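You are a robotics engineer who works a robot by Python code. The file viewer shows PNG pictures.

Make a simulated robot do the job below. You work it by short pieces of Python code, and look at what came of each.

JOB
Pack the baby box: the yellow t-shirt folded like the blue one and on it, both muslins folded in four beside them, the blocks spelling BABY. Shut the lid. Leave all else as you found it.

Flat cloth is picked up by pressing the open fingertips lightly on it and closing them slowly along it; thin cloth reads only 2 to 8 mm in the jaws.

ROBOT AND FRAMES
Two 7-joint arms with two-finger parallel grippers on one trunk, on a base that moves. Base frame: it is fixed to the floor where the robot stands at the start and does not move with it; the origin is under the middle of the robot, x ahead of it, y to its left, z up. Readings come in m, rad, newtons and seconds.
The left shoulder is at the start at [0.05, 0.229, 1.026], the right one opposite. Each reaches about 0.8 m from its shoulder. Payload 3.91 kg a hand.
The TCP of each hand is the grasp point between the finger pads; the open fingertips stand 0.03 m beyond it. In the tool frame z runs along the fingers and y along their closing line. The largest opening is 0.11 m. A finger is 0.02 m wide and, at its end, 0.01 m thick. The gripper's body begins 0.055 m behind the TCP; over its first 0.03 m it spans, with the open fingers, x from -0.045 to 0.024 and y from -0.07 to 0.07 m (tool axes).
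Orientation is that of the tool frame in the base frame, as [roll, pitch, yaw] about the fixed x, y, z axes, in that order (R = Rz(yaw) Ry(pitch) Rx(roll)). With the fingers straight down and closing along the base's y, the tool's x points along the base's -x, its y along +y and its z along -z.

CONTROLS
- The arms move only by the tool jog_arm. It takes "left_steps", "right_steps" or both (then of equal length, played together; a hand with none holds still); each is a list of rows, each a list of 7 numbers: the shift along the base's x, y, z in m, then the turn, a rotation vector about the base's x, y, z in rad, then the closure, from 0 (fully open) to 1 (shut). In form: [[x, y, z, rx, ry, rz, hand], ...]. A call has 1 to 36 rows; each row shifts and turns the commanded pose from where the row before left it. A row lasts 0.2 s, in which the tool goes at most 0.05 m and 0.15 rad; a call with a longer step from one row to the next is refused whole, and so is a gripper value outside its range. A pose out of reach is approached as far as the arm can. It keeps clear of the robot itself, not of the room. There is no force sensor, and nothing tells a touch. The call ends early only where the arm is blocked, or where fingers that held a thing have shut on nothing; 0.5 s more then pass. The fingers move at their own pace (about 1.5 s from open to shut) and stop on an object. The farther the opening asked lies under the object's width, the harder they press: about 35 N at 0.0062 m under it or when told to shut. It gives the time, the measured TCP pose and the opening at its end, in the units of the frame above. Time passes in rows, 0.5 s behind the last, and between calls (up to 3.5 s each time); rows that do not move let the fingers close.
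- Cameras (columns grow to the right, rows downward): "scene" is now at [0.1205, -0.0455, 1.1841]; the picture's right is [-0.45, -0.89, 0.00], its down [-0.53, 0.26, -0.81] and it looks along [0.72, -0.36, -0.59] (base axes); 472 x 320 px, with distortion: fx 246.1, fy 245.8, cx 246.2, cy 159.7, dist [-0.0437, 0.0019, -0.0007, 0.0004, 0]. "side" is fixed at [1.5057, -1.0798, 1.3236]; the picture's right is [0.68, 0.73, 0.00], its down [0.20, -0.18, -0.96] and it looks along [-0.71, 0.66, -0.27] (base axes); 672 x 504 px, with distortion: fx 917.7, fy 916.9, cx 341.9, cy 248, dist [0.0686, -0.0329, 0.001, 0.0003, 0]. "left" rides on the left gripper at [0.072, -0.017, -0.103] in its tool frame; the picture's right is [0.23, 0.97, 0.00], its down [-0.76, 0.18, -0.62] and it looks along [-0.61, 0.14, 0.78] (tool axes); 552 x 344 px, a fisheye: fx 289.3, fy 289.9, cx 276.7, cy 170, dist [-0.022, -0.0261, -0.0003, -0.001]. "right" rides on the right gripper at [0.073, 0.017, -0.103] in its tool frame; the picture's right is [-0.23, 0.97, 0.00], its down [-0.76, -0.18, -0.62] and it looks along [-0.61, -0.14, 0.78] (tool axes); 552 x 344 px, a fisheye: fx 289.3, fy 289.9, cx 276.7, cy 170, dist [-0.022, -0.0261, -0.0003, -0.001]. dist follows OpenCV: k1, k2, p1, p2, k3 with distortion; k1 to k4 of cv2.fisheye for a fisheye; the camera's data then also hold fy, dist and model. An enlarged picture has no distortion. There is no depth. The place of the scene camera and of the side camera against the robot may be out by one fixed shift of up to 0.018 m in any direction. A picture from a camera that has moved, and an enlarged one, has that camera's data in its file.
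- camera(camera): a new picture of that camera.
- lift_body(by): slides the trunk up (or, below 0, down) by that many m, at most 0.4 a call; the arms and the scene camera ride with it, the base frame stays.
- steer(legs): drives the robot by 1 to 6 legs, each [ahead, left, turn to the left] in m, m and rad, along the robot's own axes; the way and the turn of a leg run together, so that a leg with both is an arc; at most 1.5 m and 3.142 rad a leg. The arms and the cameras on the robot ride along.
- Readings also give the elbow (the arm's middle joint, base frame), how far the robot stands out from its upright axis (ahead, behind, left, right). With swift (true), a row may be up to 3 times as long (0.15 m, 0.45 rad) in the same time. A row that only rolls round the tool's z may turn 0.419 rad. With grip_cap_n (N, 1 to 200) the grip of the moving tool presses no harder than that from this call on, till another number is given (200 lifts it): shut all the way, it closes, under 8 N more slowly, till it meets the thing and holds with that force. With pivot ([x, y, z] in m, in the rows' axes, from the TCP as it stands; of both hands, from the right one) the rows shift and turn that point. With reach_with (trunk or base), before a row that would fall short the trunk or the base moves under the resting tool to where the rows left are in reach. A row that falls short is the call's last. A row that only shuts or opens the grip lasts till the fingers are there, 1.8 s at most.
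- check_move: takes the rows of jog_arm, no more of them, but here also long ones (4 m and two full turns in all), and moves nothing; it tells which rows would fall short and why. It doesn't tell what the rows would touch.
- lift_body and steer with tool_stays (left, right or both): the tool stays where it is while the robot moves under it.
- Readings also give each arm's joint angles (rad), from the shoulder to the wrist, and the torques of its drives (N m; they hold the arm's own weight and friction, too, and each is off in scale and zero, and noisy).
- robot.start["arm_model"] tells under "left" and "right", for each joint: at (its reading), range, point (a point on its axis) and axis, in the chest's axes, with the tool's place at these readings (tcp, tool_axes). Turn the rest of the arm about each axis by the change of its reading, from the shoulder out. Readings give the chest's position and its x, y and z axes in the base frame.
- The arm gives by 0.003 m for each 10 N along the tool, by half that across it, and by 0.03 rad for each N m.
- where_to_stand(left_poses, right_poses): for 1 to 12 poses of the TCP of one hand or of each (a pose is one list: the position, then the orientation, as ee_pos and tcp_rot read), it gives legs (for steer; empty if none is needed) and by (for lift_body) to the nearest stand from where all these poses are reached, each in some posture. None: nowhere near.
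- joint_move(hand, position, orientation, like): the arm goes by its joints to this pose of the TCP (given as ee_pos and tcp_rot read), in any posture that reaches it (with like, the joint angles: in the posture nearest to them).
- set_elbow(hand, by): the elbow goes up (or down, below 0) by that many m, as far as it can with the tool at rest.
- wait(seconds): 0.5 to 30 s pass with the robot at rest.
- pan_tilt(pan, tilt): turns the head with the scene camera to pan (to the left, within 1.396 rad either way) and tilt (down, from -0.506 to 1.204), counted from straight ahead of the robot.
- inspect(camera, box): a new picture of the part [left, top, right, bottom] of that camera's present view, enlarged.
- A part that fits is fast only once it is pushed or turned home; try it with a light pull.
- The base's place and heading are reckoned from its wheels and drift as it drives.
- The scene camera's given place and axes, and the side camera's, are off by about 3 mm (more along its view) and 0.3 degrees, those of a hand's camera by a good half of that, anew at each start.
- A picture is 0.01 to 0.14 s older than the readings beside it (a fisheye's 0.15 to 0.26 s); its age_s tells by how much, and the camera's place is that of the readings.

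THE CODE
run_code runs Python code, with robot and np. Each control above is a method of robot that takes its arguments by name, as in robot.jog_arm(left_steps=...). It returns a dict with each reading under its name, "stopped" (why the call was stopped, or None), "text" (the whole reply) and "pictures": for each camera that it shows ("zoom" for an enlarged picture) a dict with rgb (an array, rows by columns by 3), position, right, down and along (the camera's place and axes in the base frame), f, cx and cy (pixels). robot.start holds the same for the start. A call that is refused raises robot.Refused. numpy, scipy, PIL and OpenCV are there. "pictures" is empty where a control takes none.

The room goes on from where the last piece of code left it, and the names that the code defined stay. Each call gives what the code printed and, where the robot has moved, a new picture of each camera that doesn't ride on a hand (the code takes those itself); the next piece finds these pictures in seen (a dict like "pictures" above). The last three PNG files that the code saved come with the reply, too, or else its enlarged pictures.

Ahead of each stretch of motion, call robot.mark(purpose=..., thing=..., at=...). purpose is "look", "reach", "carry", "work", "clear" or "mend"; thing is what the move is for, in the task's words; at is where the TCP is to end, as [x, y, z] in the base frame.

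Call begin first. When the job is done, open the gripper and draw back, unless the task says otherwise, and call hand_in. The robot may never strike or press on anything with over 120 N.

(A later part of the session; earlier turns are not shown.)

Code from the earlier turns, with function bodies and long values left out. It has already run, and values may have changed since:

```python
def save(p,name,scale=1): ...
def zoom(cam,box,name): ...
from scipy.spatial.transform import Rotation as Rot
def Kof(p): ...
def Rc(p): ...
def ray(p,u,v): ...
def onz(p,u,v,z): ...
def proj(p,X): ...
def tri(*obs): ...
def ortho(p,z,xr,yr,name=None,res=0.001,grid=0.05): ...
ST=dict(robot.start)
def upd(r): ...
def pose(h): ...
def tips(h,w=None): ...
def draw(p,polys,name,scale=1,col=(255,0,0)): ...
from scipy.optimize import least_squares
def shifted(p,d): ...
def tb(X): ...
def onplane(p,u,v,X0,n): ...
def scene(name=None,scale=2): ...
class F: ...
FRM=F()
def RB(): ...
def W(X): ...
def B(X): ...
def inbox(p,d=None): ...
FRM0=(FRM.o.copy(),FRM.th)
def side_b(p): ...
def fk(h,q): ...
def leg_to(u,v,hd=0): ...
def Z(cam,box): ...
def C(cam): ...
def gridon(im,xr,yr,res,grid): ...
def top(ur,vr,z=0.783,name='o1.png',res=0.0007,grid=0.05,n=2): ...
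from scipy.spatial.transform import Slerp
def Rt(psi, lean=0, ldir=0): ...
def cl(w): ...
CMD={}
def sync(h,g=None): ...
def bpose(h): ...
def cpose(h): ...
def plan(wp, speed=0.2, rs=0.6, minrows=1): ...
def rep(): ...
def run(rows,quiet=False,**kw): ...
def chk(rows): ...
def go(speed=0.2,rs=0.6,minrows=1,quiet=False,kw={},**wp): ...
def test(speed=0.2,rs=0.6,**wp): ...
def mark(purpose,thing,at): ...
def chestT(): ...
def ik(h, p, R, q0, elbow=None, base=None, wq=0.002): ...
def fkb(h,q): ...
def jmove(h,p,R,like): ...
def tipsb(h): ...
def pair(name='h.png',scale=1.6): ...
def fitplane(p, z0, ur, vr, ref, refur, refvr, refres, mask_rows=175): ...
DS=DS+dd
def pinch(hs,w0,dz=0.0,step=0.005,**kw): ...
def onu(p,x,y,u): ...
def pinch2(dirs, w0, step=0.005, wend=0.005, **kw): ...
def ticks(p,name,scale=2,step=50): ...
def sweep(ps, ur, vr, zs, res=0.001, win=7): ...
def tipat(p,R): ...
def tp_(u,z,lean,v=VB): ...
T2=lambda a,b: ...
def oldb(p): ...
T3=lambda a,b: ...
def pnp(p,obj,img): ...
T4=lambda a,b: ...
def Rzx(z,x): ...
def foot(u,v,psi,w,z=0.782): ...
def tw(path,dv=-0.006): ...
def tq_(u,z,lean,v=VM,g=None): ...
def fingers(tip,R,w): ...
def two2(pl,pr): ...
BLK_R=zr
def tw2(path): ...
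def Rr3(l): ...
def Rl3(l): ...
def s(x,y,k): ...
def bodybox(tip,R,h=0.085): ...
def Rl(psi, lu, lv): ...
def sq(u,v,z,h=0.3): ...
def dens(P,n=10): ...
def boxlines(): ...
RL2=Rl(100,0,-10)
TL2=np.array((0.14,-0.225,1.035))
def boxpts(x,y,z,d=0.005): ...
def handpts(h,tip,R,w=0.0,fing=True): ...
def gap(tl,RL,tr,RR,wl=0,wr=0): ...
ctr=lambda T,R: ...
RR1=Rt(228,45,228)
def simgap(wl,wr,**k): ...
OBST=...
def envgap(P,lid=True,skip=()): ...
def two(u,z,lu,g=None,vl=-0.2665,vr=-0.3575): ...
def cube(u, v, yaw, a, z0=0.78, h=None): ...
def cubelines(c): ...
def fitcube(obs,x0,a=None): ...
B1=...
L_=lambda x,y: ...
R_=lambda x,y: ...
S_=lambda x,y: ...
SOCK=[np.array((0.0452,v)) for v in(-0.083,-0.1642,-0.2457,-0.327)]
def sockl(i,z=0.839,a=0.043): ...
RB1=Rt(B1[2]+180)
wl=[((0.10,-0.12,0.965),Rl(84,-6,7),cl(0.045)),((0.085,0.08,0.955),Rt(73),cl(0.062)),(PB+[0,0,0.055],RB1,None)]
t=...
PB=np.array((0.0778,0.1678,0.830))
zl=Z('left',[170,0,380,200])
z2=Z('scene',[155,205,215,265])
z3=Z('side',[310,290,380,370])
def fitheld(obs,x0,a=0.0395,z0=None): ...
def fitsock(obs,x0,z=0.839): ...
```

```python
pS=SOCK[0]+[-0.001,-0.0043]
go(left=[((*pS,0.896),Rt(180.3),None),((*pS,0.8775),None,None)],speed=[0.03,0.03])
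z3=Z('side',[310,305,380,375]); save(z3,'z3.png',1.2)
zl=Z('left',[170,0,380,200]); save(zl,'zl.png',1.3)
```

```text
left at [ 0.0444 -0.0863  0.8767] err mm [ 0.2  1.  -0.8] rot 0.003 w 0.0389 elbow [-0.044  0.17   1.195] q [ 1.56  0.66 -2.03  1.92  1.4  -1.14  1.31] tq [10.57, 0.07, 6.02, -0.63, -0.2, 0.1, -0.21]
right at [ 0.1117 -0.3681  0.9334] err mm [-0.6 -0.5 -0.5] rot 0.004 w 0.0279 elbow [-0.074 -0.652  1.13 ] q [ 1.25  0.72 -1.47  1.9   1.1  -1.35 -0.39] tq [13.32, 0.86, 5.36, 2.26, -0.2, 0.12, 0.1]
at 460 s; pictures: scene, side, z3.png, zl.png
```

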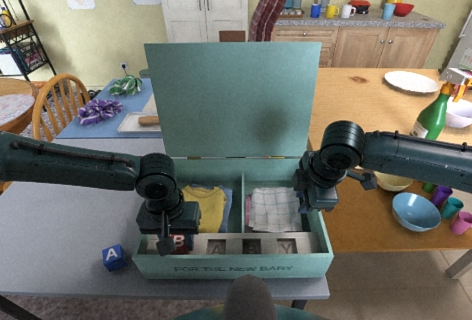

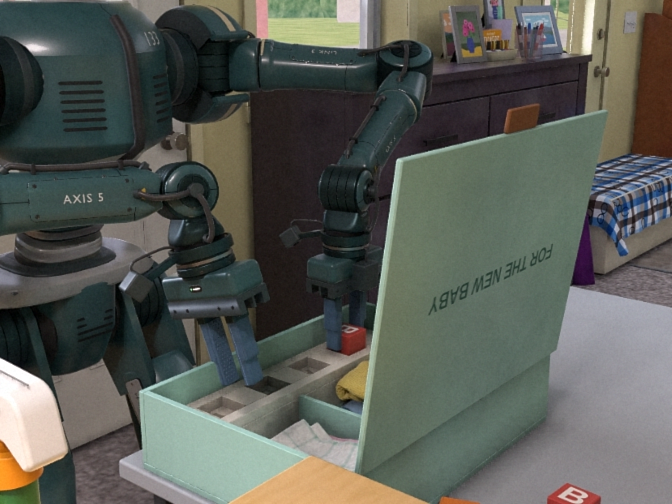

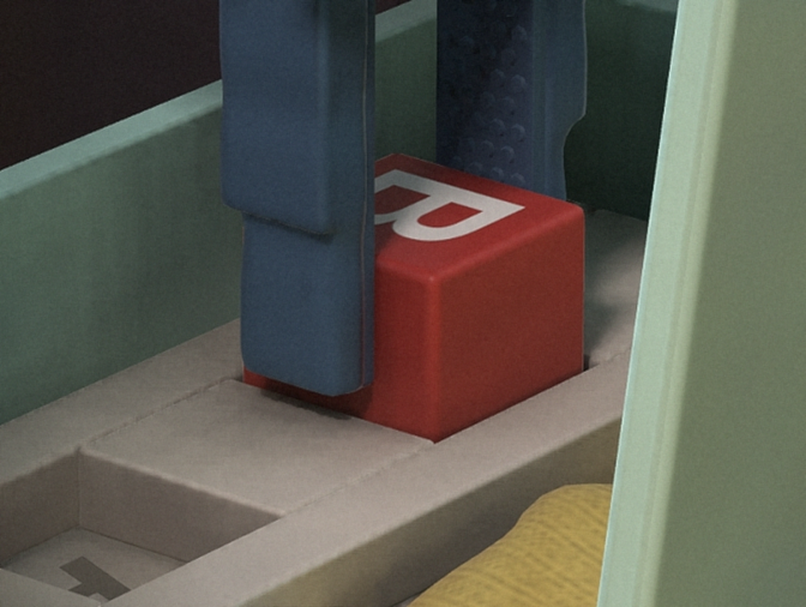

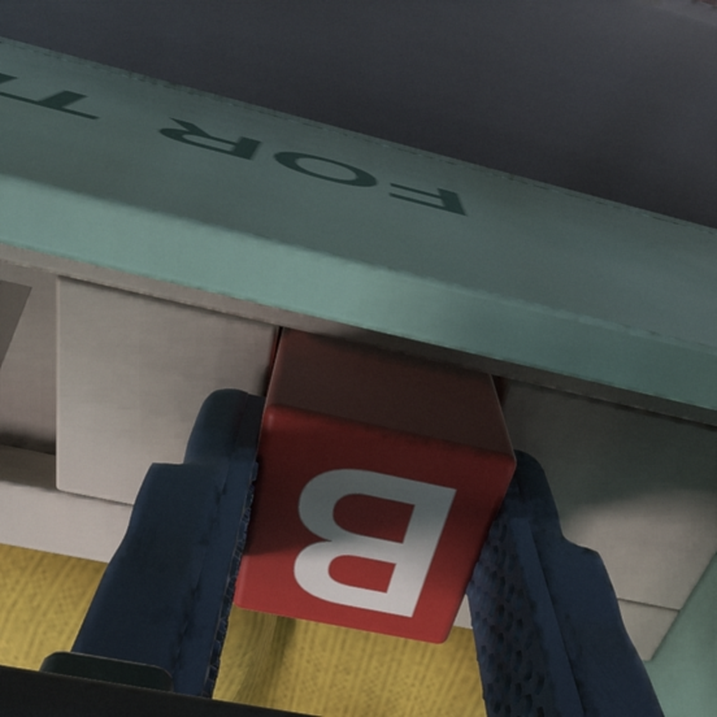

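```python
mark('clear','red B block',(*pS,0.93))
go(left=[(None,None,cl(0.056))],minrows=3,quiet=True)
PA=np.array((0.0415,0.0785,0.830)); RA1=Rt(206)
mark('reach','blue A block',PA)
wl=[((pS[0],pS[1]+0.002,0.925),None,None),((0.043,-0.01,0.945),Rt(192),cl(0.062)),((0.0415,0.07,0.92),Rt(204),None),(PA+[0,0,0.045],RA1,None)]
go(left=wl,speed=[0.15,0.2,0.2,0.12])
zl=Z('left',[190,10,340,170]); draw(zl,cubelines(cube(PA[0],PA[1],26,0.0395))+fingers(PA-[0,0,.03],RA1,0.062),'zl.png',1.4)
z3=Z('side',[310,305,380,375]); save(z3,'z3.png',1.0)
```

```text
left at [0.0417 0.0788 0.8747] err mm [ 0.2  0.3 -0.3] rot 0.002 w 0.0619 elbow [-0.149  0.267  1.201] q [ 1.59  1.12 -2.08  1.92  1.4  -1.11  1.31] tq [8.07, 0.3, 5.69, -0.61, -0.17, -0.08, -0.07]
right at [ 0.1115 -0.3682  0.9333] err mm [-0.7 -0.6 -0.6] rot 0.004 w 0.0279 elbow [-0.074 -0.652  1.132] q [ 1.25  0.72 -1.48  1.9   1.09 -1.35 -0.39] tq [13.51, 1.02, 5.43, 2.55, -0.2, 0.08, 0.09]
at 463 s; pictures: scene, side, zl.png, z3.png
```

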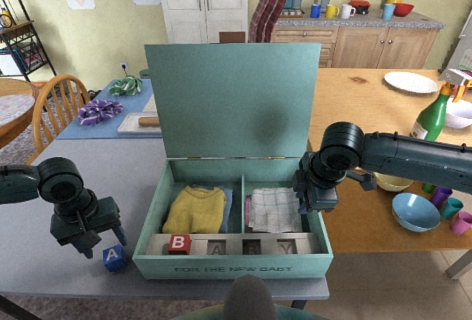

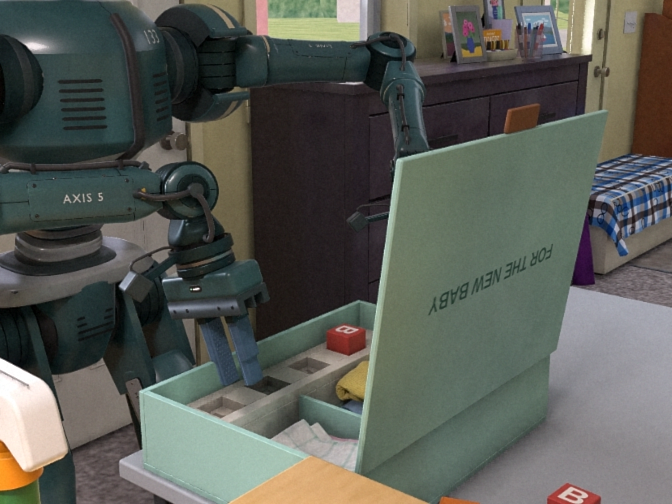

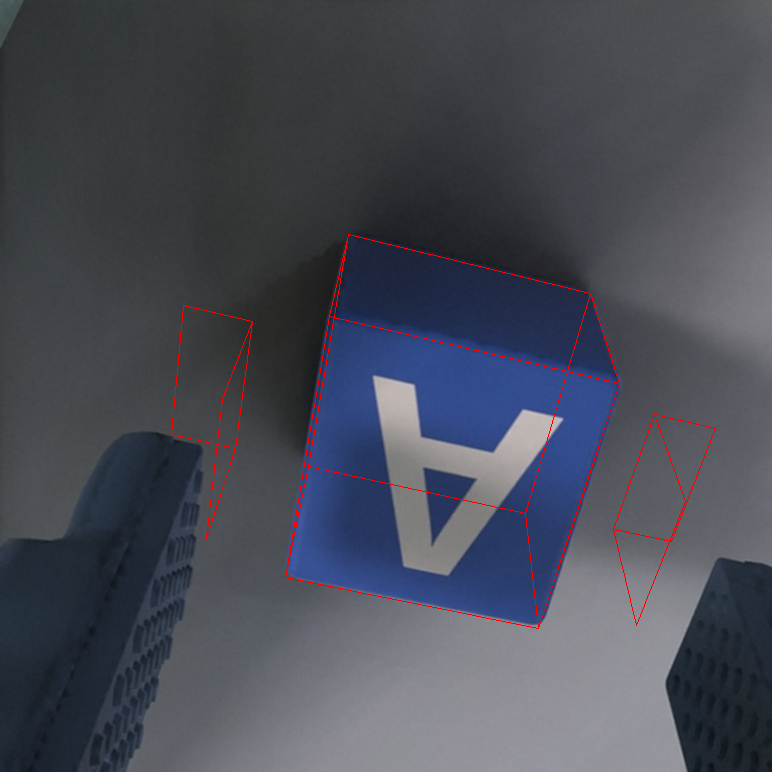

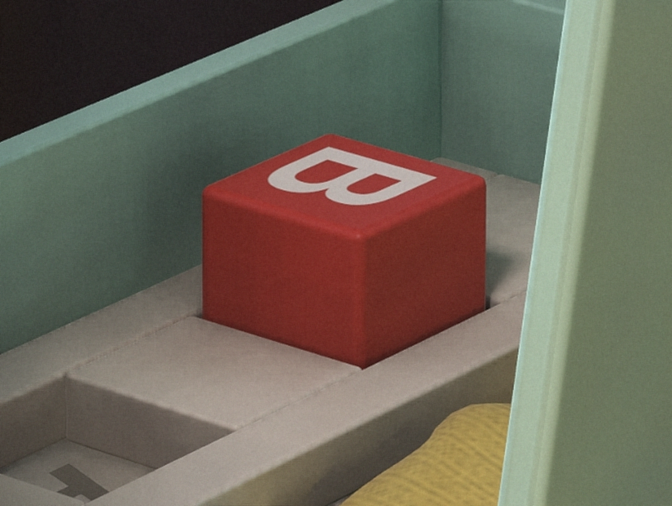

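```python
go(left=[(PA,RA1,None)],speed=0.1,quiet=True)
go(left=[(None,None,cl(0.028))],minrows=4,quiet=True)
pS=SOCK[1]+[-0.0003,-0.004]
mark('carry','blue A block to the second socket',(*pS,0.8775))
go(left=[(PA+[0,0,0.075],Rt(204),None),((0.043,0.035,0.955),Rt(198),None),((0.045,-0.135,0.952),Rt(183),None),((*pS,0.900),Rt(180.3),None)],speed=[0.15,0.2,0.22,0.1])
zl=Z('left',[170,0,380,200]); draw(zl,cubelines(cube(*pS,0,0.0395,0.8505))+[sockl(1)],'zl.png',1.6)
z3=Z('side',[272,305,342,385]); draw(z3,cubelines(cube(*pS,0,0.0395,0.8505))+[sockl(1)],'z3.png',1.4)
```

```text
left at [ 0.0453 -0.1675  0.9001] err mm [0.4 0.7 0.1] rot 0.005 w 0.0389 elbow [-0.012  0.105  1.201] q [ 1.58  0.42 -1.96  1.84  1.47 -1.2   1.45] tq [10.6, 0.65, 6.5, -1.16, -0.2, 0.14, -0.06]
right at [ 0.1116 -0.368   0.9334] err mm [-0.7 -0.4 -0.5] rot 0.004 w 0.0279 elbow [-0.074 -0.652  1.131] q [ 1.25  0.72 -1.47  1.9   1.1  -1.35 -0.39] tq [13.21, 1.38, 5.66, 2.05, -0.17, 0.08, 0.09]
at 469 s; pictures: scene, side, zl.png, z3.png
```

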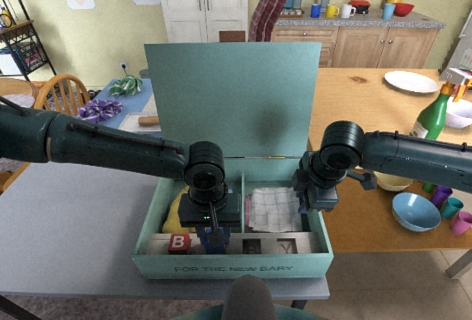

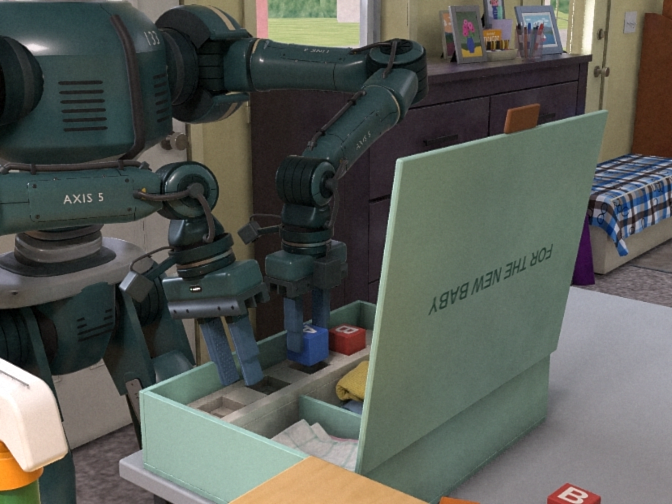

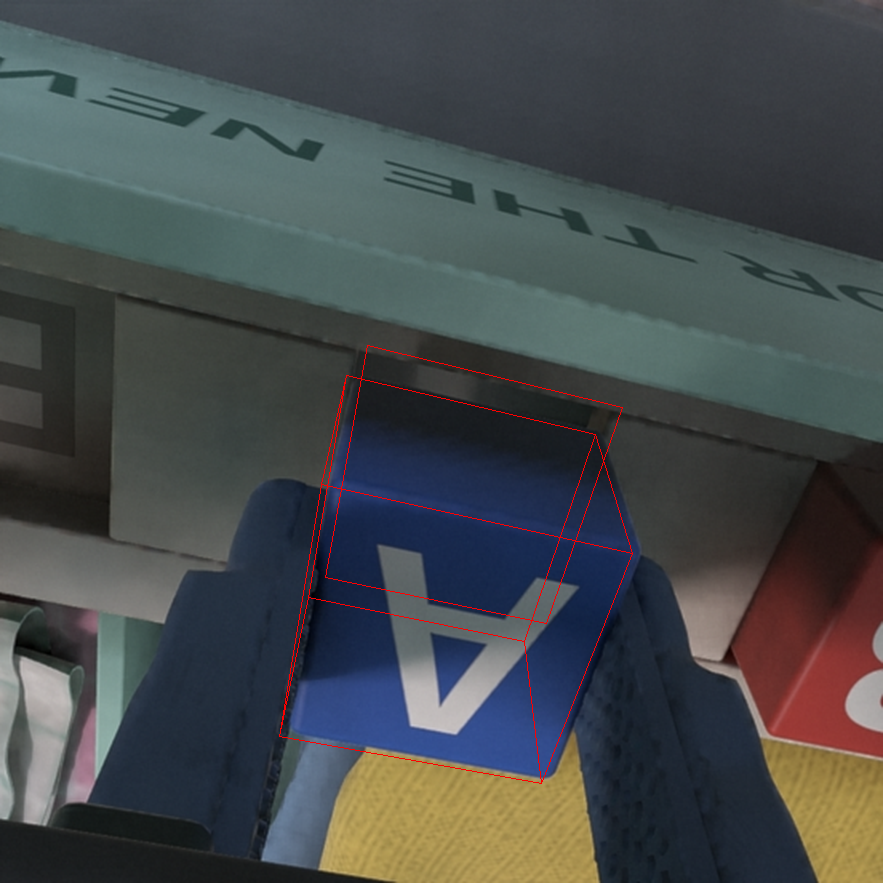

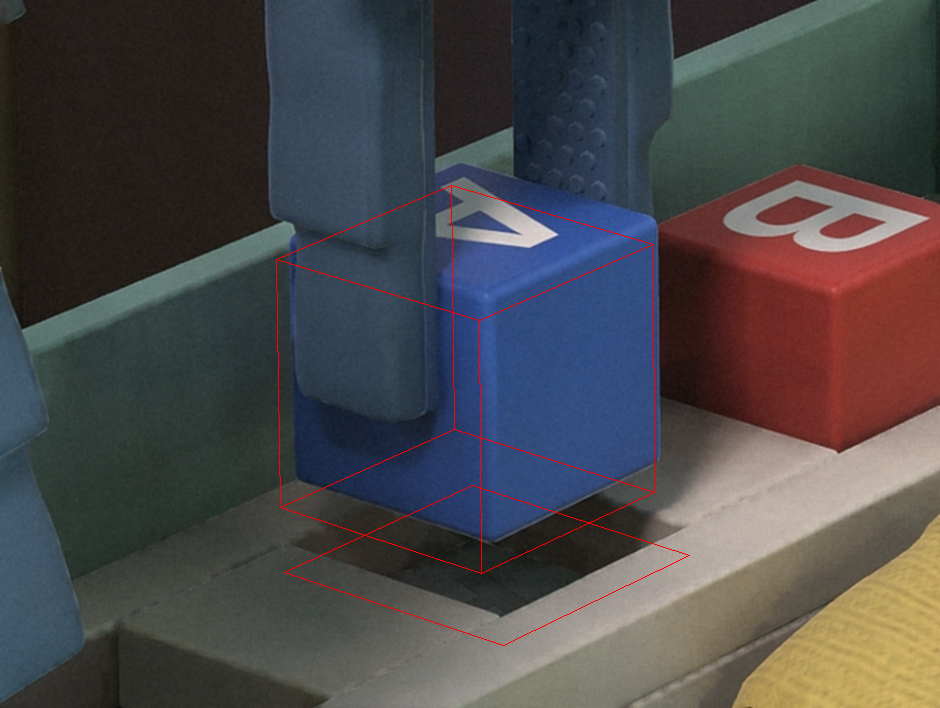

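```python
print('left'); fitheld([(zl,1.6,{2:(329,487),3:(641,555),0:(549,778),1:(289,735)})],[*SOCK[1],0,0.85],z0=0.8507)
print([onz(zl,*s(*xy,1.6),0.839).round(4) for xy in[(115,297),(109,539),(359,350),(617,416)]])
print('side'); fitheld([(z3,1.4,{6:(295,478),5:(492,544),4:(661,461),1:(490,294),0:(657,217)})],[*SOCK[1],0,0.855],z0=0.8507+0.004)
fitsock([(z3,1.4,{2:(288,544),1:(500,617),0:(683,526)})],SOCK[1],0.843)
```

```text
left
   [ 0.0444 -0.1672  0.3735  0.85  ] rms 0.5
[array([ 0.0257, -0.2251,  0.839 ]), array([ 0.068, -0.225,  0.839]), array([ 0.0247, -0.1869,  0.839 ]), array([ 0.0253, -0.1431,  0.839 ])]
side
   [ 0.0453 -0.1667  0.5838  0.855 ] rms 0.59
   [ 0.044  -0.1632 -0.0316  0.    ] rms 0.6
at 469 s; pictures: none, as the robot has not moved
```

```python
pS=pS+[0.0006,0.002]
go(left=[((*pS,0.894),Rt(180),None),((*pS,0.8775),None,None)],speed=[0.03,0.03])
z3=Z('side',[272,315,342,385]); save(z3,'z3.png',1.2)
full=C('scene'); save(full,'sc.png',2)
zi=Z('scene',[300,40,472,200]); save(zi,'zi.png',2)
```

```text
left at [ 0.0462 -0.1659  0.8769] err mm [ 0.7  0.3 -0.6] rot 0.004 w 0.0389 elbow [-0.011  0.103  1.188] q [ 1.53  0.42 -1.98  1.8   1.43 -1.17  1.43] tq [10.59, -0.41, 6.12, -0.74, -0.17, 0.04, -0.12]
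right at [ 0.1117 -0.3681  0.9334] err mm [-0.6 -0.5 -0.5] rot 0.004 w 0.0279 elbow [-0.074 -0.652  1.131] q [ 1.25  0.72 -1.47  1.9   1.1  -1.35 -0.39] tq [13.32, 1.1, 5.42, 2.25, -0.18, 0.08, 0.07]
at 470 s; pictures: scene, side, z3.png, sc.png, zi.png
```

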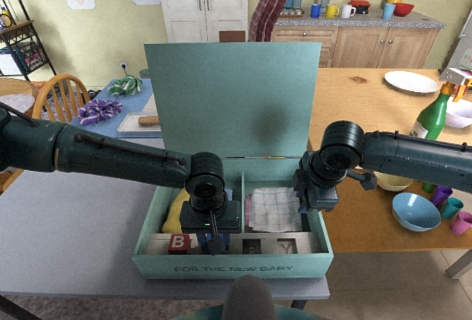

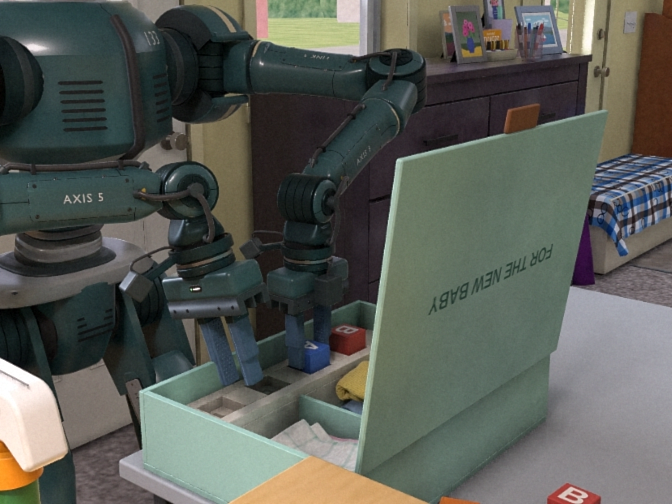

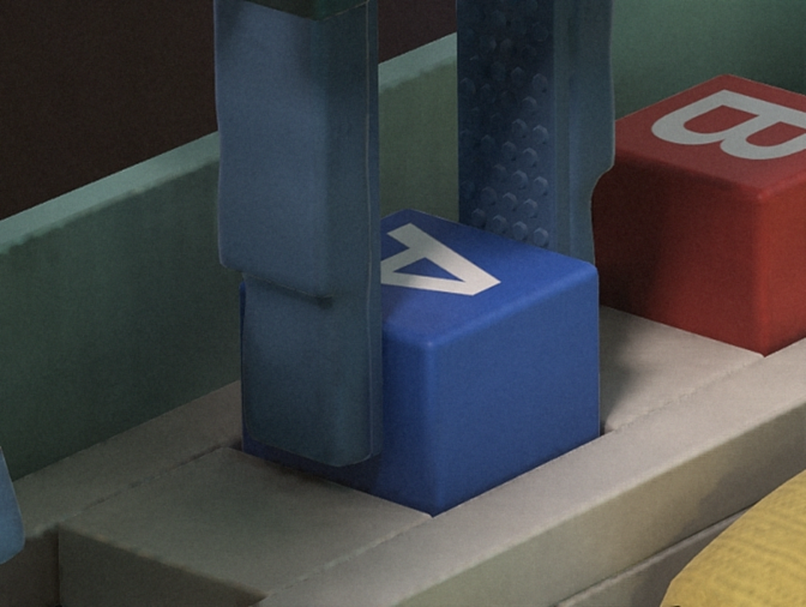

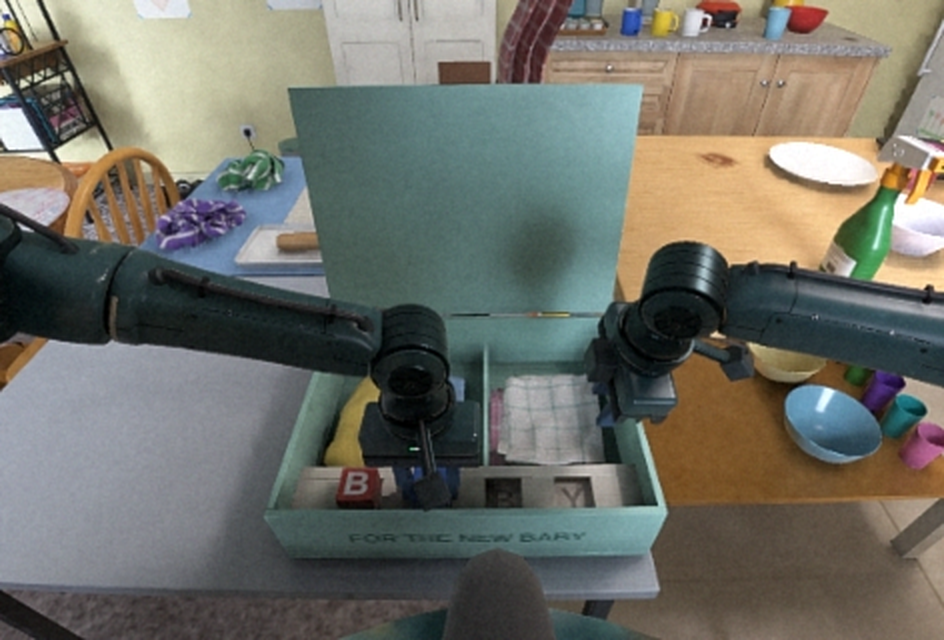

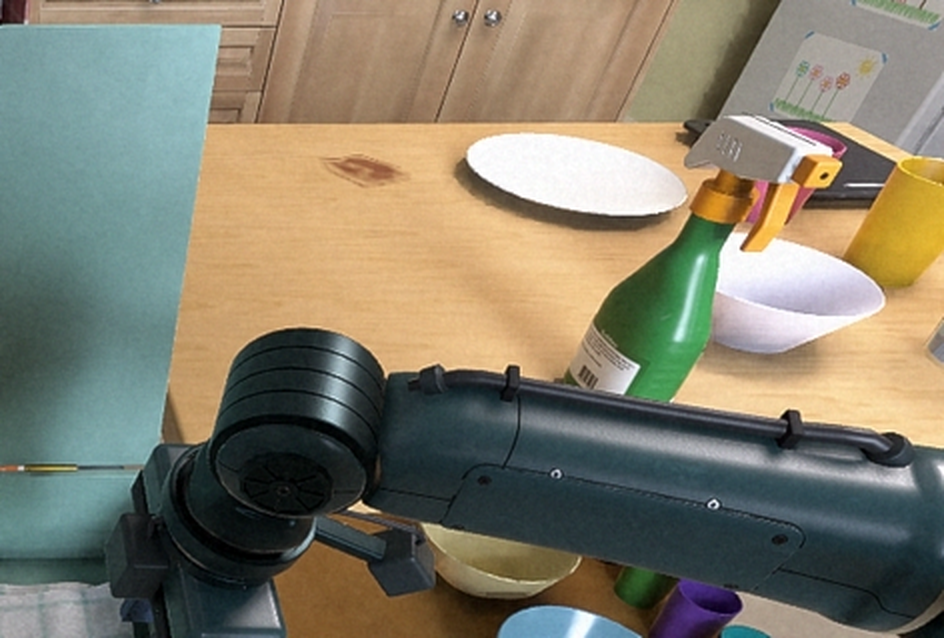

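```python
FB=Z('side',[420,450,630,504]); save(FB,'fb.png',1.5)
save(BLK_R,'br.png',1.4); print(BLK_R['position'])
o,t=FRM.o.copy(),FRM.th; FRM.o,FRM.th=FRM0[0].copy(),FRM0[1]
S0=inbox(robot.start['pictures']['scene'],DS); FRM.o,FRM.th=o,t
print('bottle top',tri((S0,*s(660,8,2)),(zi,*s(765,120,2))))
print('bottle neck',tri((S0,*s(655,33,2)),(zi,*s(722,205,2))))
print('bottle base',onz(S0,*s(645,108,2),0.9),'jug base',onz(S0,*s(715,88,2),0.9),'cup',onz(S0,*s(742,83,2),0.9))
o_,d_=ray(S0,*s(728,24,2)); J=onz(S0,*s(715,88,2),0.9); print('jug top',o_+d_*((J-o_)[:2]@d_[:2])/(d_[:2]@d_[:2]))
print('island corners',onz(S0,*s(812,90,2),0.9),onz(S0,*s(545,147,2),0.9), 'legs',onz(S0,*s(713,335,2),0),onz(S0,*s(537,440,2),0),'table leg',onz(S0,*s(584,536,2),0))
```

```text
[0.00709799 0.08065773 1.0127    ]
bottle top (array([ 0.4012, -0.812 ,  1.1111]), [0.0031, 0.0031])
bottle neck (array([ 0.3863, -0.7973,  1.0608]), [0.0024, 0.0024])
bottle base [ 0.39123867 -0.80762012  0.9       ] jug base [ 0.44766331 -1.17233197  0.9       ] cup [ 0.4508372 -1.3132105  0.9      ]
jug top [ 0.45131896 -1.17000804  1.06144364]
island corners [ 0.28539347 -1.409457    0.9       ] [ 0.28536787 -0.40525188  0.9       ] legs [ 0.32053431 -1.36434605  0.        ] [ 0.31096038 -0.46776779  0.        ] table leg [-0.00302129 -0.36846773  0.        ]
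at 470 s; pictures: fb.png, br.png
```

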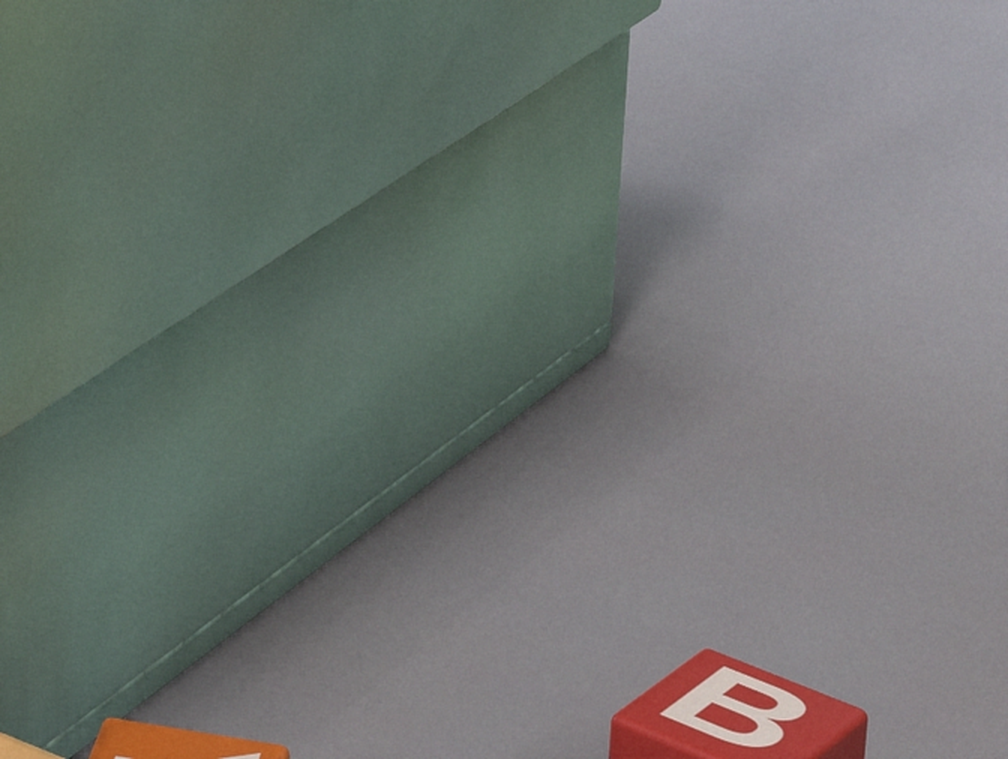

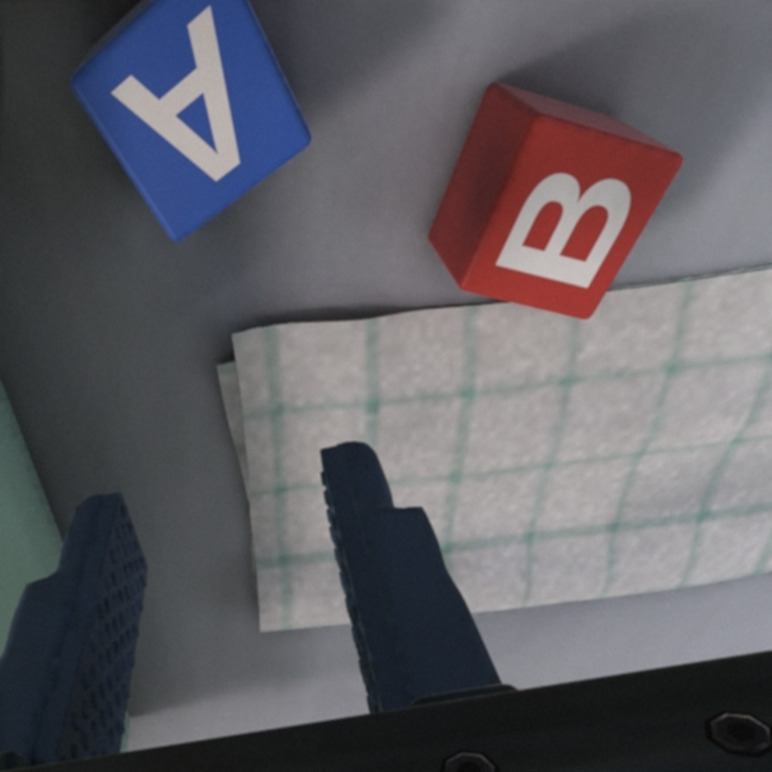

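```python
zt=0.8195+0.004
f=lambda x,y:onz(FB,*s(x,y,1.5),zt)
a,b=f(660,716),f(722,668); print('B spine',a,b,np.degrees(np.arctan2(*(b-a)[1::-1])))
c0,c1,c3=f(707,647),f(869,711),f(609,717); print(c0,c1,c3,(c1+c3)/2,np.degrees(np.arctan2(*(c0-c3)[1::-1])))
y0,y1=f(104,716),f(289,746); print('Y top edge',y0,y1,np.degrees(np.arctan2(*(y0-y1)[1::-1]))-90)
```

```text
B spine [ 0.43318962 -0.22758969  0.8235    ] [ 0.43478528 -0.20115583  0.8235    ] 86.5455797632443
[ 0.42834831 -0.19499064  0.8235    ] [ 0.46685274 -0.19802965  0.8235    ] [ 0.42495563 -0.23470401  0.8235    ] [ 0.44590418 -0.21636683  0.8235    ] 85.11713065696871
Y top edge [ 0.34141716 -0.30115906  0.8235    ] [ 0.37804912 -0.28701838  0.8235    ] -248.8924031567679
at 470 s; pictures: none, as the robot has not moved
```

```python
B2=np.array((0.446,-0.216,86.)); Y2=np.array((0.367,-0.3125,111.))
OBST['island']=((.277,1.2),(-1.42,-.42),(.85,.90))
OBST['bottle']=((.34,.44),(-.87,-.755),(.9,1.12)); OBST['jug']=((.39,.51),(-1.24,-1.10),(.9,1.07)); OBST['bowl']=((.45,.75),(-1.2,-.85),(.9,1.02))
OBST['blue']=((.55,1.2),(-.41,.55),(.75,.85))
LIDA=[np.arctan2(0.045,0.305)]
def lidgap(P):
    a=LIDA[0]; Q=(P-[0.305,0,0.885])@np.array([[np.cos(a),0,np.sin(a)],[0,1,0],[-np.sin(a),0,np.cos(a)]])
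    out=[]
    for b in(((0,.012),(-.41,0),(0,.31)),((0,.012),(-.235,-.175),(0.31,.345))):
        b=np.array(b); out.append(np.linalg.norm(np.maximum(np.maximum(b[:,0]-Q,Q-b[:,1]),0),axis=1))
    return np.min(out,0)
def armgap(pts,lid=True):
    P=[];Rr=[]
    for a,b,r_ in((pts[1],pts[1],.11),(pts[1],pts[3],.06),(pts[3],pts[3],.072),(pts[3],pts[5],.055),(pts[5],pts[5],.062)):
        P.append(np.linspace(a,b,12)); Rr+= [r_]*12
    P=np.concatenate(P); Rr=np.array(Rr); out={}
    for k,b in OBST.items():
        b=np.array(b); out[k]=(np.linalg.norm(np.maximum(np.maximum(b[:,0]-P,P-b[:,1]),0),axis=1)-Rr).min()
    if lid: out['lid']=(lidgap(P)-Rr).min()
    k=min(out,key=out.get); return k,round(float(out[k]),3)
def simpath(h,wps,q,base=None,n=4,w=0.06,show=True,elbow=None,lid=True,skip=()):
    p0,R0=wps[0]
    for (p1,R1) in wps[1:]:
        sl_=Slerp([0,1],Rot.from_matrix([R0,R1])); worst=('',9);worsth=('',9); em=0
        for t in np.linspace(0,1,n+1)[1:]:
            p=(1-t)*np.array(p0)+t*np.array(p1); R=sl_(t).as_matrix()
            q,e,pts=ik(h,p,R,q,elbow=elbow,base=base); em=max(em,e)
            g=armgap(pts,lid); gh=envgap(handpts(h,p+0.03*R[:,2],R,w),lid,skip)
            if g[1]<worst[1]: worst=g
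            if gh[1]<worsth[1]: worsth=gh
        if show: print(np.round(p1,3),'q',q.round(2),'e',round(em,3),'elb',pts[3].round(2),worst,worsth)
        p0,R0=p1,R1
    return q
x,y,t=ST['robot x, y, heading']; b0=B([x,y,0]); print(b0,t-FRM.th)
S0_=(b0[0],b0[1],t-FRM.th,1.275); S1=(-0.05,-0.725,np.pi/2,1.275)
def rel(base,a,l,z): return np.array([base[0]+a*np.cos(base[2])-l*np.sin(base[2]),base[1]+a*np.sin(base[2])+l*np.cos(base[2]),z])
q0=np.array(ST['right_joint angles'])
cur=(B(CMD['right'][0])+[0,0,0.069],RB().T@CMD['right'][1])
for park in [(0.30,-0.20),(0.28,-0.25)]:
    q=simpath('right',[cur,(rel(S0_,*park,1.03),Rt(300))],q0,S0_)
    qp=q; _,_,pts,_=fk('right',q); print('elbow rel',pts[3].round(2),'TCP at S1',rel(S1,*park,1.03))
```

```text
[-0.35547711 -0.23003326  0.        ] -0.003792893886718912
[-0.056 -0.431  1.03 ] q [ 1.3   1.05 -1.51  2.4   1.35 -1.55 -0.75] e 0.0 elb [-0.14 -0.72  1.23] ('lid', 0.252) ('rw', 0.0914)
elbow rel [ 0.22 -0.49 -0.04] TCP at S1 [ 0.15  -0.425  1.03 ]
[-0.076 -0.481  1.03 ] q [ 1.28  1.29 -1.51  2.48  1.35 -1.5  -0.9 ] e 0.0 elb [-0.21 -0.75  1.25] ('rw', 0.254) ('rw', 0.0913)
elbow rel [ 0.15 -0.52 -0.03] TCP at S1 [ 0.2   -0.445  1.03 ]
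at 470 s; pictures: none, as the robot has not moved
```

```python
RpB=Rt(86,28,266); RsB=Rt(0,28,180)          # far B: pick / place
RpY=Rt(21,20,21); RsY=Rt(-90,20,-90)         # Y: pick / place
def tcpfor(c,ztip,R): return tipat((c[0],c[1],ztip),R)
def seq(base):
    park=(rel(base,0.33,-0.20,1.0),Rt(30))
    out=[park,((0.25,-0.495,0.985),Rt(70,5,270)),((0.35,-0.505,0.985),Rt(86,10,0)),((0.45,-0.47,0.985),Rt(86,15,300)),((0.455,-0.33,0.95),Rt(86,25,280)),
     (tcpfor(B2,0.85,RpB),RpB),(tcpfor(B2,0.802,RpB),RpB),(tcpfor(B2,0.87,RpB),RpB),((0.455,-0.35,0.975),Rt(86,25,280)),((0.44,-0.48,0.99),Rt(86,15,300)),((0.34,-0.505,0.99),Rt(80,10,0)),((0.23,-0.48,0.99),Rt(60,5,270)),
     ((0.09,-0.33,0.96),Rt(15,20,190)),(tcpfor(SOCK[2],0.875,RsB),RsB),(tcpfor(SOCK[2],0.849,RsB),RsB)]
    return out
for base in [(-0.05,-0.725,np.pi/2,1.275),(-0.05,-0.77,np.pi/2,1.275)]:
    print(base); w_=seq(base); q,e,pts=ik('right',*w_[0],qp,base=base); print(q.round(2),pts[3].round(2))
    simpath('right',w_,q,base,n=3)
```

```text
(-0.05, -0.725, 1.5707963267948966, 1.275)
[ 1.25  1.   -1.54  2.27  1.28 -1.5  -0.82] [ 0.43 -0.5   1.22]
[ 0.25  -0.495  0.985] q [ 1.29  1.56 -1.82  2.49  1.09 -1.22 -1.78] e 0.024 elb [ 0.49 -0.66  1.26] ('lid', 0.032) ('lid', 0.0137)
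[ 0.35  -0.505  0.985] q [ 1.33  1.93 -1.81  2.3   1.49 -1.11 -2.73] e 0.006 elb [ 0.48 -0.76  1.29] ('lid', 0.036) ('lid', 0.0)
[ 0.45  -0.47   0.985] q [ 1.12  1.98 -1.65  2.08  1.57 -0.82 -2.98] e 0.015 elb [ 0.47 -0.77  1.32] ('lid', 0.049) ('island', 0.0476)
[ 0.455 -0.33   0.95 ] q [ 1.12  1.61 -1.63  1.75  1.51 -0.62 -2.93] e 0.006 elb [ 0.49 -0.67  1.27] ('lid', 0.054) ('island', 0.0362)
[ 0.445 -0.23   0.876] q [ 1.06  1.22 -1.66  1.37  1.27 -0.52 -2.71] e 0.0 elb [ 0.46 -0.57  1.21] ('lid', 0.035) ('lid', 0.0388)
[ 0.445 -0.23   0.828] q [ 0.98  1.12 -1.69  1.23  1.29 -0.41 -2.74] e 0.0 elb [ 0.45 -0.55  1.19] ('lid', 0.037) ('table', 0.0168)
[ 0.445 -0.23   0.896] q [ 1.09  1.26 -1.65  1.42  1.27 -0.56 -2.72] e 0.0 elb [ 0.47 -0.57  1.22] ('lid', 0.032) ('lid', 0.0358)
[ 0.455 -0.35   0.975] q [ 1.14  1.71 -1.61  1.84  1.52 -0.67 -2.93] e 0.0 elb [ 0.49 -0.7   1.28] ('lid', 0.038) ('lid', 0.0387)
[ 0.44 -0.48  0.99] q [ 1.11  2.02 -1.65  2.13  1.57 -0.81 -2.98] e 0.012 elb [ 0.47 -0.78  1.33] ('lid', 0.058) ('lid', 0.0415)
[ 0.34  -0.505  0.99 ] q [ 1.07  1.91 -1.59  2.34  1.52 -1.03 -2.58] e 0.0 elb [ 0.48 -0.75  1.32] ('lid', 0.034) ('lid', 0.0191)
[ 0.23 -0.48  0.99] q [ 1.23  1.45 -1.72  2.49  1.11 -1.29 -1.51] e 0.021 elb [ 0.48 -0.62  1.25] ('lid', 0.034) ('lid', 0.0)
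[ 0.09 -0.33  0.96] q [ 1.22  0.52 -1.61  1.88  1.09 -1.79 -0.45] e 0.0 elb [ 0.32 -0.41  1.18] ('lid', -0.039) ('rw', 0.058)
[ 0.031 -0.246  0.901] q [ 1.17  0.11 -1.65  1.16  1.04 -1.75 -0.45] e 0.0 elb [ 0.19 -0.39  1.15] ('lid', -0.005) ('front', 0.0196)
[ 0.031 -0.246  0.875] q [ 1.13  0.08 -1.67  1.09  1.01 -1.69 -0.46] e 0.0 elb [ 0.18 -0.39  1.14] ('lid', 0.081) ('rail', 0.0038)
(-0.05, -0.77, 1.5707963267948966, 1.275)
[ 1.25  1.   -1.54  2.27  1.28 -1.5  -0.82] [ 0.43 -0.55  1.22]
[ 0.25  -0.495  0.985] q [ 1.19  1.49 -1.64  2.46  1.12 -1.27 -1.75] e 0.0 elb [ 0.49 -0.68  1.26] ('lid', 0.063) ('lid', 0.0137)
[ 0.35  -0.505  0.985] q [ 1.21  1.78 -1.64  2.19  1.55 -1.11 -2.69] e 0.0 elb [ 0.49 -0.76  1.29] ('lid', 0.036) ('lid', 0.0)
[ 0.45  -0.47   0.985] q [ 1.34  1.86 -1.75  1.97  1.57 -0.94 -2.98] e 0.008 elb [ 0.48 -0.79  1.29] ('lid', 0.049) ('island', 0.0476)
[ 0.455 -0.33   0.95 ] q [ 1.32  1.48 -1.79  1.61  1.55 -0.66 -2.95] e 0.002 elb [ 0.49 -0.68  1.26] ('lid', 0.054) ('island', 0.0362)
[ 0.445 -0.23   0.876] q [ 1.2   1.08 -1.82  1.17  1.47 -0.5  -2.85] e 0.0 elb [ 0.44 -0.57  1.21] ('lid', 0.035) ('lid', 0.0388)
[ 0.445 -0.23   0.828] q [ 1.09  0.98 -1.8   1.01  1.57 -0.41 -2.95] e 0.0 elb [ 0.43 -0.55  1.18] ('lid', 0.032) ('table', 0.0168)
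[ 0.445 -0.23   0.896] q [ 1.24  1.11 -1.81  1.22  1.45 -0.55 -2.83] e 0.0 elb [ 0.45 -0.58  1.22] ('lid', 0.032) ('lid', 0.0358)
[ 0.455 -0.35   0.975] q [ 1.34  1.58 -1.75  1.71  1.53 -0.73 -2.94] e 0.0 elb [ 0.49 -0.7   1.27] ('lid', 0.038) ('lid', 0.0387)
[ 0.44 -0.48  0.99] q [ 1.34  1.89 -1.75  2.02  1.57 -0.94 -2.98] e 0.004 elb [ 0.48 -0.8   1.29] ('lid', 0.058) ('lid', 0.0415)
[ 0.34  -0.505  0.99 ] q [ 1.31  1.77 -1.72  2.23  1.53 -1.15 -2.55] e 0.0 elb [ 0.49 -0.76  1.28] ('lid', 0.034) ('lid', 0.0191)
[ 0.23 -0.48  0.99] q [ 1.3   1.39 -1.72  2.44  1.14 -1.31 -1.51] e 0.0 elb [ 0.48 -0.65  1.25] ('lid', 0.034) ('lid', 0.0)
[ 0.09 -0.33  0.96] q [ 1.28  0.47 -1.64  1.71  1.13 -1.72 -0.56] e 0.0 elb [ 0.3  -0.45  1.19] ('lid', -0.012) ('rw', 0.058)
[ 0.031 -0.246  0.901] q [ 1.21  0.   -1.69  0.88  1.07 -1.66 -0.6 ] e 0.0 elb [ 0.16 -0.43  1.16] ('lid', 0.017) ('front', 0.0196)
[ 0.031 -0.246  0.875] q [ 1.17 -0.04 -1.7   0.79  1.06 -1.6  -0.63] e 0.0 elb [ 0.15 -0.44  1.15] ('front', 0.111) ('rail', 0.0038)
at 470 s; pictures: none, as the robot has not moved
```

```python
RpB=Rt(266,20,266); RsB=Rt(180,20,180)
def seqB(base):
    return [(rel(base,0.32,-0.20,0.995),Rt(300)),((0.25,-0.505,0.985),Rt(285,5,270)),((0.35,-0.515,0.985),Rt(275,8,320)),((0.45,-0.47,0.985),Rt(266,12,300)),((0.46,-0.33,0.96),Rt(266,18,280)),
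     (tcpfor(B2,0.86,RpB),RpB),(tcpfor(B2,0.802,RpB),RpB),(tcpfor(B2,0.88,RpB),RpB),((0.46,-0.35,0.985),Rt(266,18,280)),((0.45,-0.47,0.99),Rt(266,12,300)),((0.35,-0.515,0.99),Rt(266,8,320)),((0.24,-0.50,0.99),Rt(255,5,270)),
     ((0.15,-0.41,0.98),Rt(225,10,230)),((0.07,-0.30,0.96),Rt(190,18,190)),(tcpfor(SOCK[2],0.875,RsB),RsB),(tcpfor(SOCK[2],0.851,RsB),RsB)]
for base in [(-0.05,-0.75,np.pi/2,1.275)]:
  for ez in (1.30,1.38):
    print(base,ez); w_=seqB(base); q,e,pts=ik('right',*w_[0],qp+[0,0,0,0,0,0,1.5],base=base,elbow=ez); print(q.round(2),pts[3].round(2))
    simpath('right',w_,q,base,n=4)
```

```text
(-0.05, -0.75, 1.5707963267948966, 1.275) 1.3
[ 1.69  0.95 -2.06  2.3   1.35 -1.23  0.84] [ 0.42 -0.51  1.29]
[ 0.25  -0.505  0.985] q [ 1.73  1.53 -2.25  2.49  1.1  -1.22  0.78] e 0.014 elb [ 0.49 -0.67  1.27] ('lid', 0.049) ('lid', 0.0539)
[ 0.35  -0.515  0.985] q [ 1.75  1.99 -2.12  2.34  1.31 -1.23  0.3 ] e 0.005 elb [ 0.47 -0.81  1.24] ('bottle', 0.053) ('island', 0.0501)
[ 0.45  -0.47   0.985] q [ 1.82  1.96 -2.09  1.99  1.46 -1.17  0.11] e 0.0 elb [ 0.47 -0.8   1.24] ('bottle', 0.052) ('island', 0.0489)
[ 0.46 -0.33  0.96] q [ 1.78  1.49 -2.23  1.63  1.58 -0.81  0.2 ] e 0.0 elb [ 0.49 -0.66  1.27] ('lid', 0.051) ('island', 0.0395)
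[ 0.445 -0.226  0.888] q [ 1.48  1.04 -2.2   1.19  1.74 -0.56  0.21] e 0.0 elb [ 0.44 -0.53  1.25] ('lid', 0.026) ('lid', 0.0372)
[ 0.445 -0.226  0.83 ] q [ 1.29  0.94 -2.14  1.01  1.86 -0.47  0.09] e 0.0 elb [ 0.42 -0.51  1.21] ('lid', 0.02) ('table', 0.0182)
[ 0.445 -0.226  0.908] q [ 1.54  1.07 -2.2   1.23  1.71 -0.61  0.23] e 0.0 elb [ 0.44 -0.54  1.26] ('lid', 0.023) ('lid', 0.0343)
[ 0.46  -0.35   0.985] q [ 1.79  1.6  -2.13  1.73  1.52 -0.92  0.2 ] e 0.0 elb [ 0.49 -0.69  1.27] ('lid', 0.035) ('lid', 0.0368)
[ 0.45 -0.47  0.99] q [ 1.75  1.95 -2.02  2.    1.49 -1.15  0.12] e 0.0 elb [ 0.47 -0.8   1.25] ('lid', 0.05) ('lid', 0.0437)
[ 0.35  -0.515  0.99 ] q [ 1.69  1.98 -2.06  2.35  1.33 -1.22  0.47] e 0.0 elb [ 0.47 -0.81  1.25] ('lid', 0.058) ('lid', 0.0533)
[ 0.24 -0.5   0.99] q [ 1.76  1.47 -2.25  2.49  1.12 -1.23  1.35] e 0.015 elb [ 0.49 -0.65  1.27] ('lid', 0.057) ('island', 0.0555)
[ 0.15 -0.41  0.98] q [ 1.63  0.87 -2.06  2.28  1.14 -1.31  2.29] e 0.004 elb [ 0.4  -0.49  1.28] ('lid', 0.031) ('island', 0.0602)
[ 0.07 -0.3   0.96] q [ 1.51  0.37 -1.93  1.64  1.35 -1.48  2.72] e 0.0 elb [ 0.27 -0.41  1.25] ('lid', 0.008) ('rw', 0.0589)
[ 0.035 -0.246  0.903] q [ 1.37  0.12 -1.93  1.13  1.37 -1.45  2.67] e 0.0 elb [ 0.2  -0.4   1.21] ('lid', 0.033) ('front', 0.0224)
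[ 0.035 -0.246  0.879] q [ 1.32  0.09 -1.94  1.07  1.35 -1.41  2.66] e 0.0 elb [ 0.19 -0.4   1.19] ('lid', 0.083) ('rail', 0.0072)
(-0.05, -0.75, 1.5707963267948966, 1.275) 1.38
[ 2.02  0.77 -2.45  2.3   1.45 -0.95  0.9 ] [ 0.39 -0.49  1.36]
[ 0.25  -0.505  0.985] q [ 2.03  1.52 -2.55  2.49  1.1  -1.21  0.79] e 0.014 elb [ 0.49 -0.67  1.27] ('lid', 0.064) ('lid', 0.0539)
[ 0.35  -0.515  0.985] q [ 1.97  2.06 -2.27  2.34  1.27 -1.35  0.27] e 0.005 elb [ 0.46 -0.82  1.21] ('bottle', 0.021) ('island', 0.0501)
[ 0.45  -0.47   0.985] q [ 2.06  2.03 -2.22  1.99  1.39 -1.28  0.1 ] e 0.0 elb [ 0.46 -0.8   1.21] ('bottle', 0.018) ('island', 0.0489)
[ 0.46 -0.33  0.96] q [ 2.    1.47 -2.48  1.63  1.6  -0.78  0.19] e 0.0 elb [ 0.49 -0.65  1.28] ('bottle', 0.033) ('island', 0.0395)
[ 0.445 -0.226  0.888] q [ 1.57  1.   -2.37  1.19  1.86 -0.5   0.18] e 0.0 elb [ 0.43 -0.52  1.26] ('lid', 0.021) ('lid', 0.0372)
[ 0.445 -0.226  0.83 ] q [ 1.35  0.91 -2.27  1.01  1.98 -0.42  0.05] e 0.0 elb [ 0.41 -0.51  1.22] ('lid', 0.015) ('table', 0.0182)
[ 0.445 -0.226  0.908] q [ 1.64  1.03 -2.38  1.23  1.82 -0.54  0.21] e 0.0 elb [ 0.44 -0.53  1.27] ('lid', 0.018) ('lid', 0.0343)
[ 0.46  -0.35   0.985] q [ 1.99  1.61 -2.33  1.73  1.52 -0.93  0.2 ] e 0.0 elb [ 0.49 -0.69  1.26] ('lid', 0.035) ('lid', 0.0368)
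[ 0.45 -0.47  0.99] q [ 1.93  1.99 -2.14  2.    1.44 -1.23  0.11] e 0.0 elb [ 0.47 -0.8   1.23] ('bottle', 0.038) ('lid', 0.0437)
[ 0.35  -0.515  0.99 ] q [ 1.87  2.03 -2.18  2.35  1.3  -1.3   0.44] e 0.0 elb [ 0.46 -0.81  1.23] ('bottle', 0.037) ('lid', 0.0533)
[ 0.24 -0.5   0.99] q [ 1.91  1.46 -2.41  2.49  1.12 -1.21  1.36] e 0.015 elb [ 0.49 -0.65  1.28] ('bottle', 0.046) ('island', 0.0555)
[ 0.15 -0.41  0.98] q [ 1.72  0.83 -2.16  2.28  1.17 -1.25  2.32] e 0.004 elb [ 0.4  -0.48  1.3 ] ('lid', 0.039) ('island', 0.0602)
[ 0.07 -0.3   0.96] q [ 1.58  0.35 -2.01  1.64  1.41 -1.42  2.73] e 0.0 elb [ 0.27 -0.4   1.27] ('lid', 0.026) ('rw', 0.0589)
[ 0.035 -0.246  0.903] q [ 1.41  0.1  -2.01  1.13  1.45 -1.4   2.68] e 0.0 elb [ 0.19 -0.39  1.22] ('lid', 0.047) ('front', 0.0224)
[ 0.035 -0.246  0.879] q [ 1.36  0.08 -2.02  1.07  1.43 -1.37  2.66] e 0.0 elb [ 0.18 -0.4   1.2 ] ('lid', 0.089) ('rail', 0.0072)
at 470 s; pictures: none, as the robot has not moved
```

```python
def track(h,q,wps,base,n=12,Wt=np.ones(7)):
    c=np.array([base[0],base[1],base[3]]); A=Rot.from_euler('z',base[2]).as_matrix(); q=np.array(q,float)
    a,b,pts,_=fk(h,q); p0,R0=A@a+c,A@b; out=[]
    for p1,R1 in wps:
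        sl_=Slerp([0,1],Rot.from_matrix([R0,R1]))
        for t in np.linspace(0,1,n+1)[1:]:
            p=A.T@((1-t)*p0+t*np.array(p1)-c); R=A.T@sl_(t).as_matrix()
            for _ in range(3):
                a,b,pts,ax=fk(h,q); ax=ax/np.linalg.norm(ax,axis=1)[:,None]
                J=np.r_[np.cross(ax,a-pts).T,ax.T]; e=np.r_[p-a,Rot.from_matrix(R@b.T).as_rotvec()]
                q=q+Wt*(np.linalg.pinv(J*Wt,rcond=1e-4)@e)
            out.append((q.copy(),fk(h,q)[2]@A.T+c,A@p+c,A@R))
        p0,R0=np.array(p1),R1
    return out
bs=(b0[0],b0[1],S0_[2],1.206)
cases=[('left',[1.72,0.26,-2.06,1.71,1.37,-0.85,-0.03],[((0.10,-0.12,0.965),Rl(84,-6,7)),((0.085,0.08,0.955),Rt(73)),((0.0776,0.1697,0.8845),RB1)],[1.7,1.18,-2.16,1.68,1.57,-1.1,-1.44],(-0.168,0.277,1.212)),
('left',[1.52,1.12,-2.12,1.58,1.54,-0.98,-1.43],[((0.076,0.164,0.89),Rt(80)),((0.06,0.07,0.952),Rt(125)),((0.047,-0.055,0.952),Rt(172)),((*SOCK[0],0.905),Rt(180))],[1.61,0.7,-1.99,1.96,1.45,-1.2,1.28],(-0.051,0.179,1.208)),
('left',[1.61,0.41,-1.91,1.56,2.1,-0.62,-0.64],[(tipat((0.132,-0.27,1.0),Rl(97,0,25)),Rl(97,0,25)),(tipat(TL2,RL2),RL2)],[2.04,0,-2.13,1.27,2.12,-1.4,-0.34],(-0.021,-0.023,1.335)),
('right',[1.49,0.68,-1.23,1.62,1.58,-1.8,-0.56],[(tipat((0.095,-0.365,1.05),Rt(240,30,232)),Rt(240,30,232)),((0.0661,-0.3218,1.0548),RR1)],[1.12,0.92,-1.13,2.3,1.05,-1.09,0.5],(-0.124,-0.698,1.125)),
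('right',[1.05,0.78,-1.2,2.14,0.93,-1.04,0.47],[((0.135,-0.338,1.025),Rt(250,25,245)),((0.175,-0.363,1.03),Rl(270,-5,-8))],[1.44,0.56,-1.35,1.51,1.47,-1.56,-0.66],(-0.038,-0.613,1.176)),
('right',[1.44,0.56,-1.35,1.51,1.47,-1.56,-0.66],[two(0.27,0.915,-25)[1][:2]],[1.31,0.48,-1.45,1.36,1.05,-1.18,-0.66],(-0.034,-0.59,1.133)),
('right',[1.31,0.48,-1.45,1.36,1.05,-1.18,-0.66],[two(0.165,0.845,-22)[1][:2]],[1.16,0.64,-1.53,1.73,0.88,-1.17,-0.4],(-0.069,-0.631,1.1))]
for h,qa,wp_,qb,eb in cases:
    o=track(h,qa,wp_,bs); print(h,'pred',o[-1][0].round(2),o[-1][1][3].round(3),'| real',qb,eb)
```

```text
left pred [ 1.8   1.14 -2.3   1.67  1.62 -1.04 -1.44] [-0.161  0.273  1.225] | real [1.7, 1.18, -2.16, 1.68, 1.57, -1.1, -1.44] (-0.168, 0.277, 1.212)
left pred [ 1.62  0.68 -2.    1.95  1.45 -1.19  1.29] [-0.051  0.178  1.209] | real [1.61, 0.7, -1.99, 1.96, 1.45, -1.2, 1.28] (-0.051, 0.179, 1.208)
left pred [ 2.03 -0.01 -2.12  1.25  2.12 -1.41 -0.34] [-0.022 -0.024  1.334] | real [2.04, 0, -2.13, 1.27, 2.12, -1.4, -0.34] (-0.021, -0.023, 1.335)
right pred [ 1.1   0.93 -1.12  2.3   1.06 -1.09  0.5 ] [-0.124 -0.697  1.124] | real [1.12, 0.92, -1.13, 2.3, 1.05, -1.09, 0.5] (-0.124, -0.698, 1.125)
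right pred [ 1.43  0.57 -1.33  1.52  1.46 -1.56 -0.66] [-0.038 -0.613  1.173] | real [1.44, 0.56, -1.35, 1.51, 1.47, -1.56, -0.66] (-0.038, -0.613, 1.176)
right pred [ 1.31  0.49 -1.46  1.36  1.06 -1.16 -0.67] [-0.033 -0.59   1.136] | real [1.31, 0.48, -1.45, 1.36, 1.05, -1.18, -0.66] (-0.034, -0.59, 1.133)
right pred [ 1.15  0.64 -1.53  1.72  0.89 -1.17 -0.4 ] [-0.069 -0.631  1.102] | real [1.16, 0.64, -1.53, 1.73, 0.88, -1.17, -0.4] (-0.069, -0.631, 1.1)
at 470 s; pictures: none, as the robot has not moved
```

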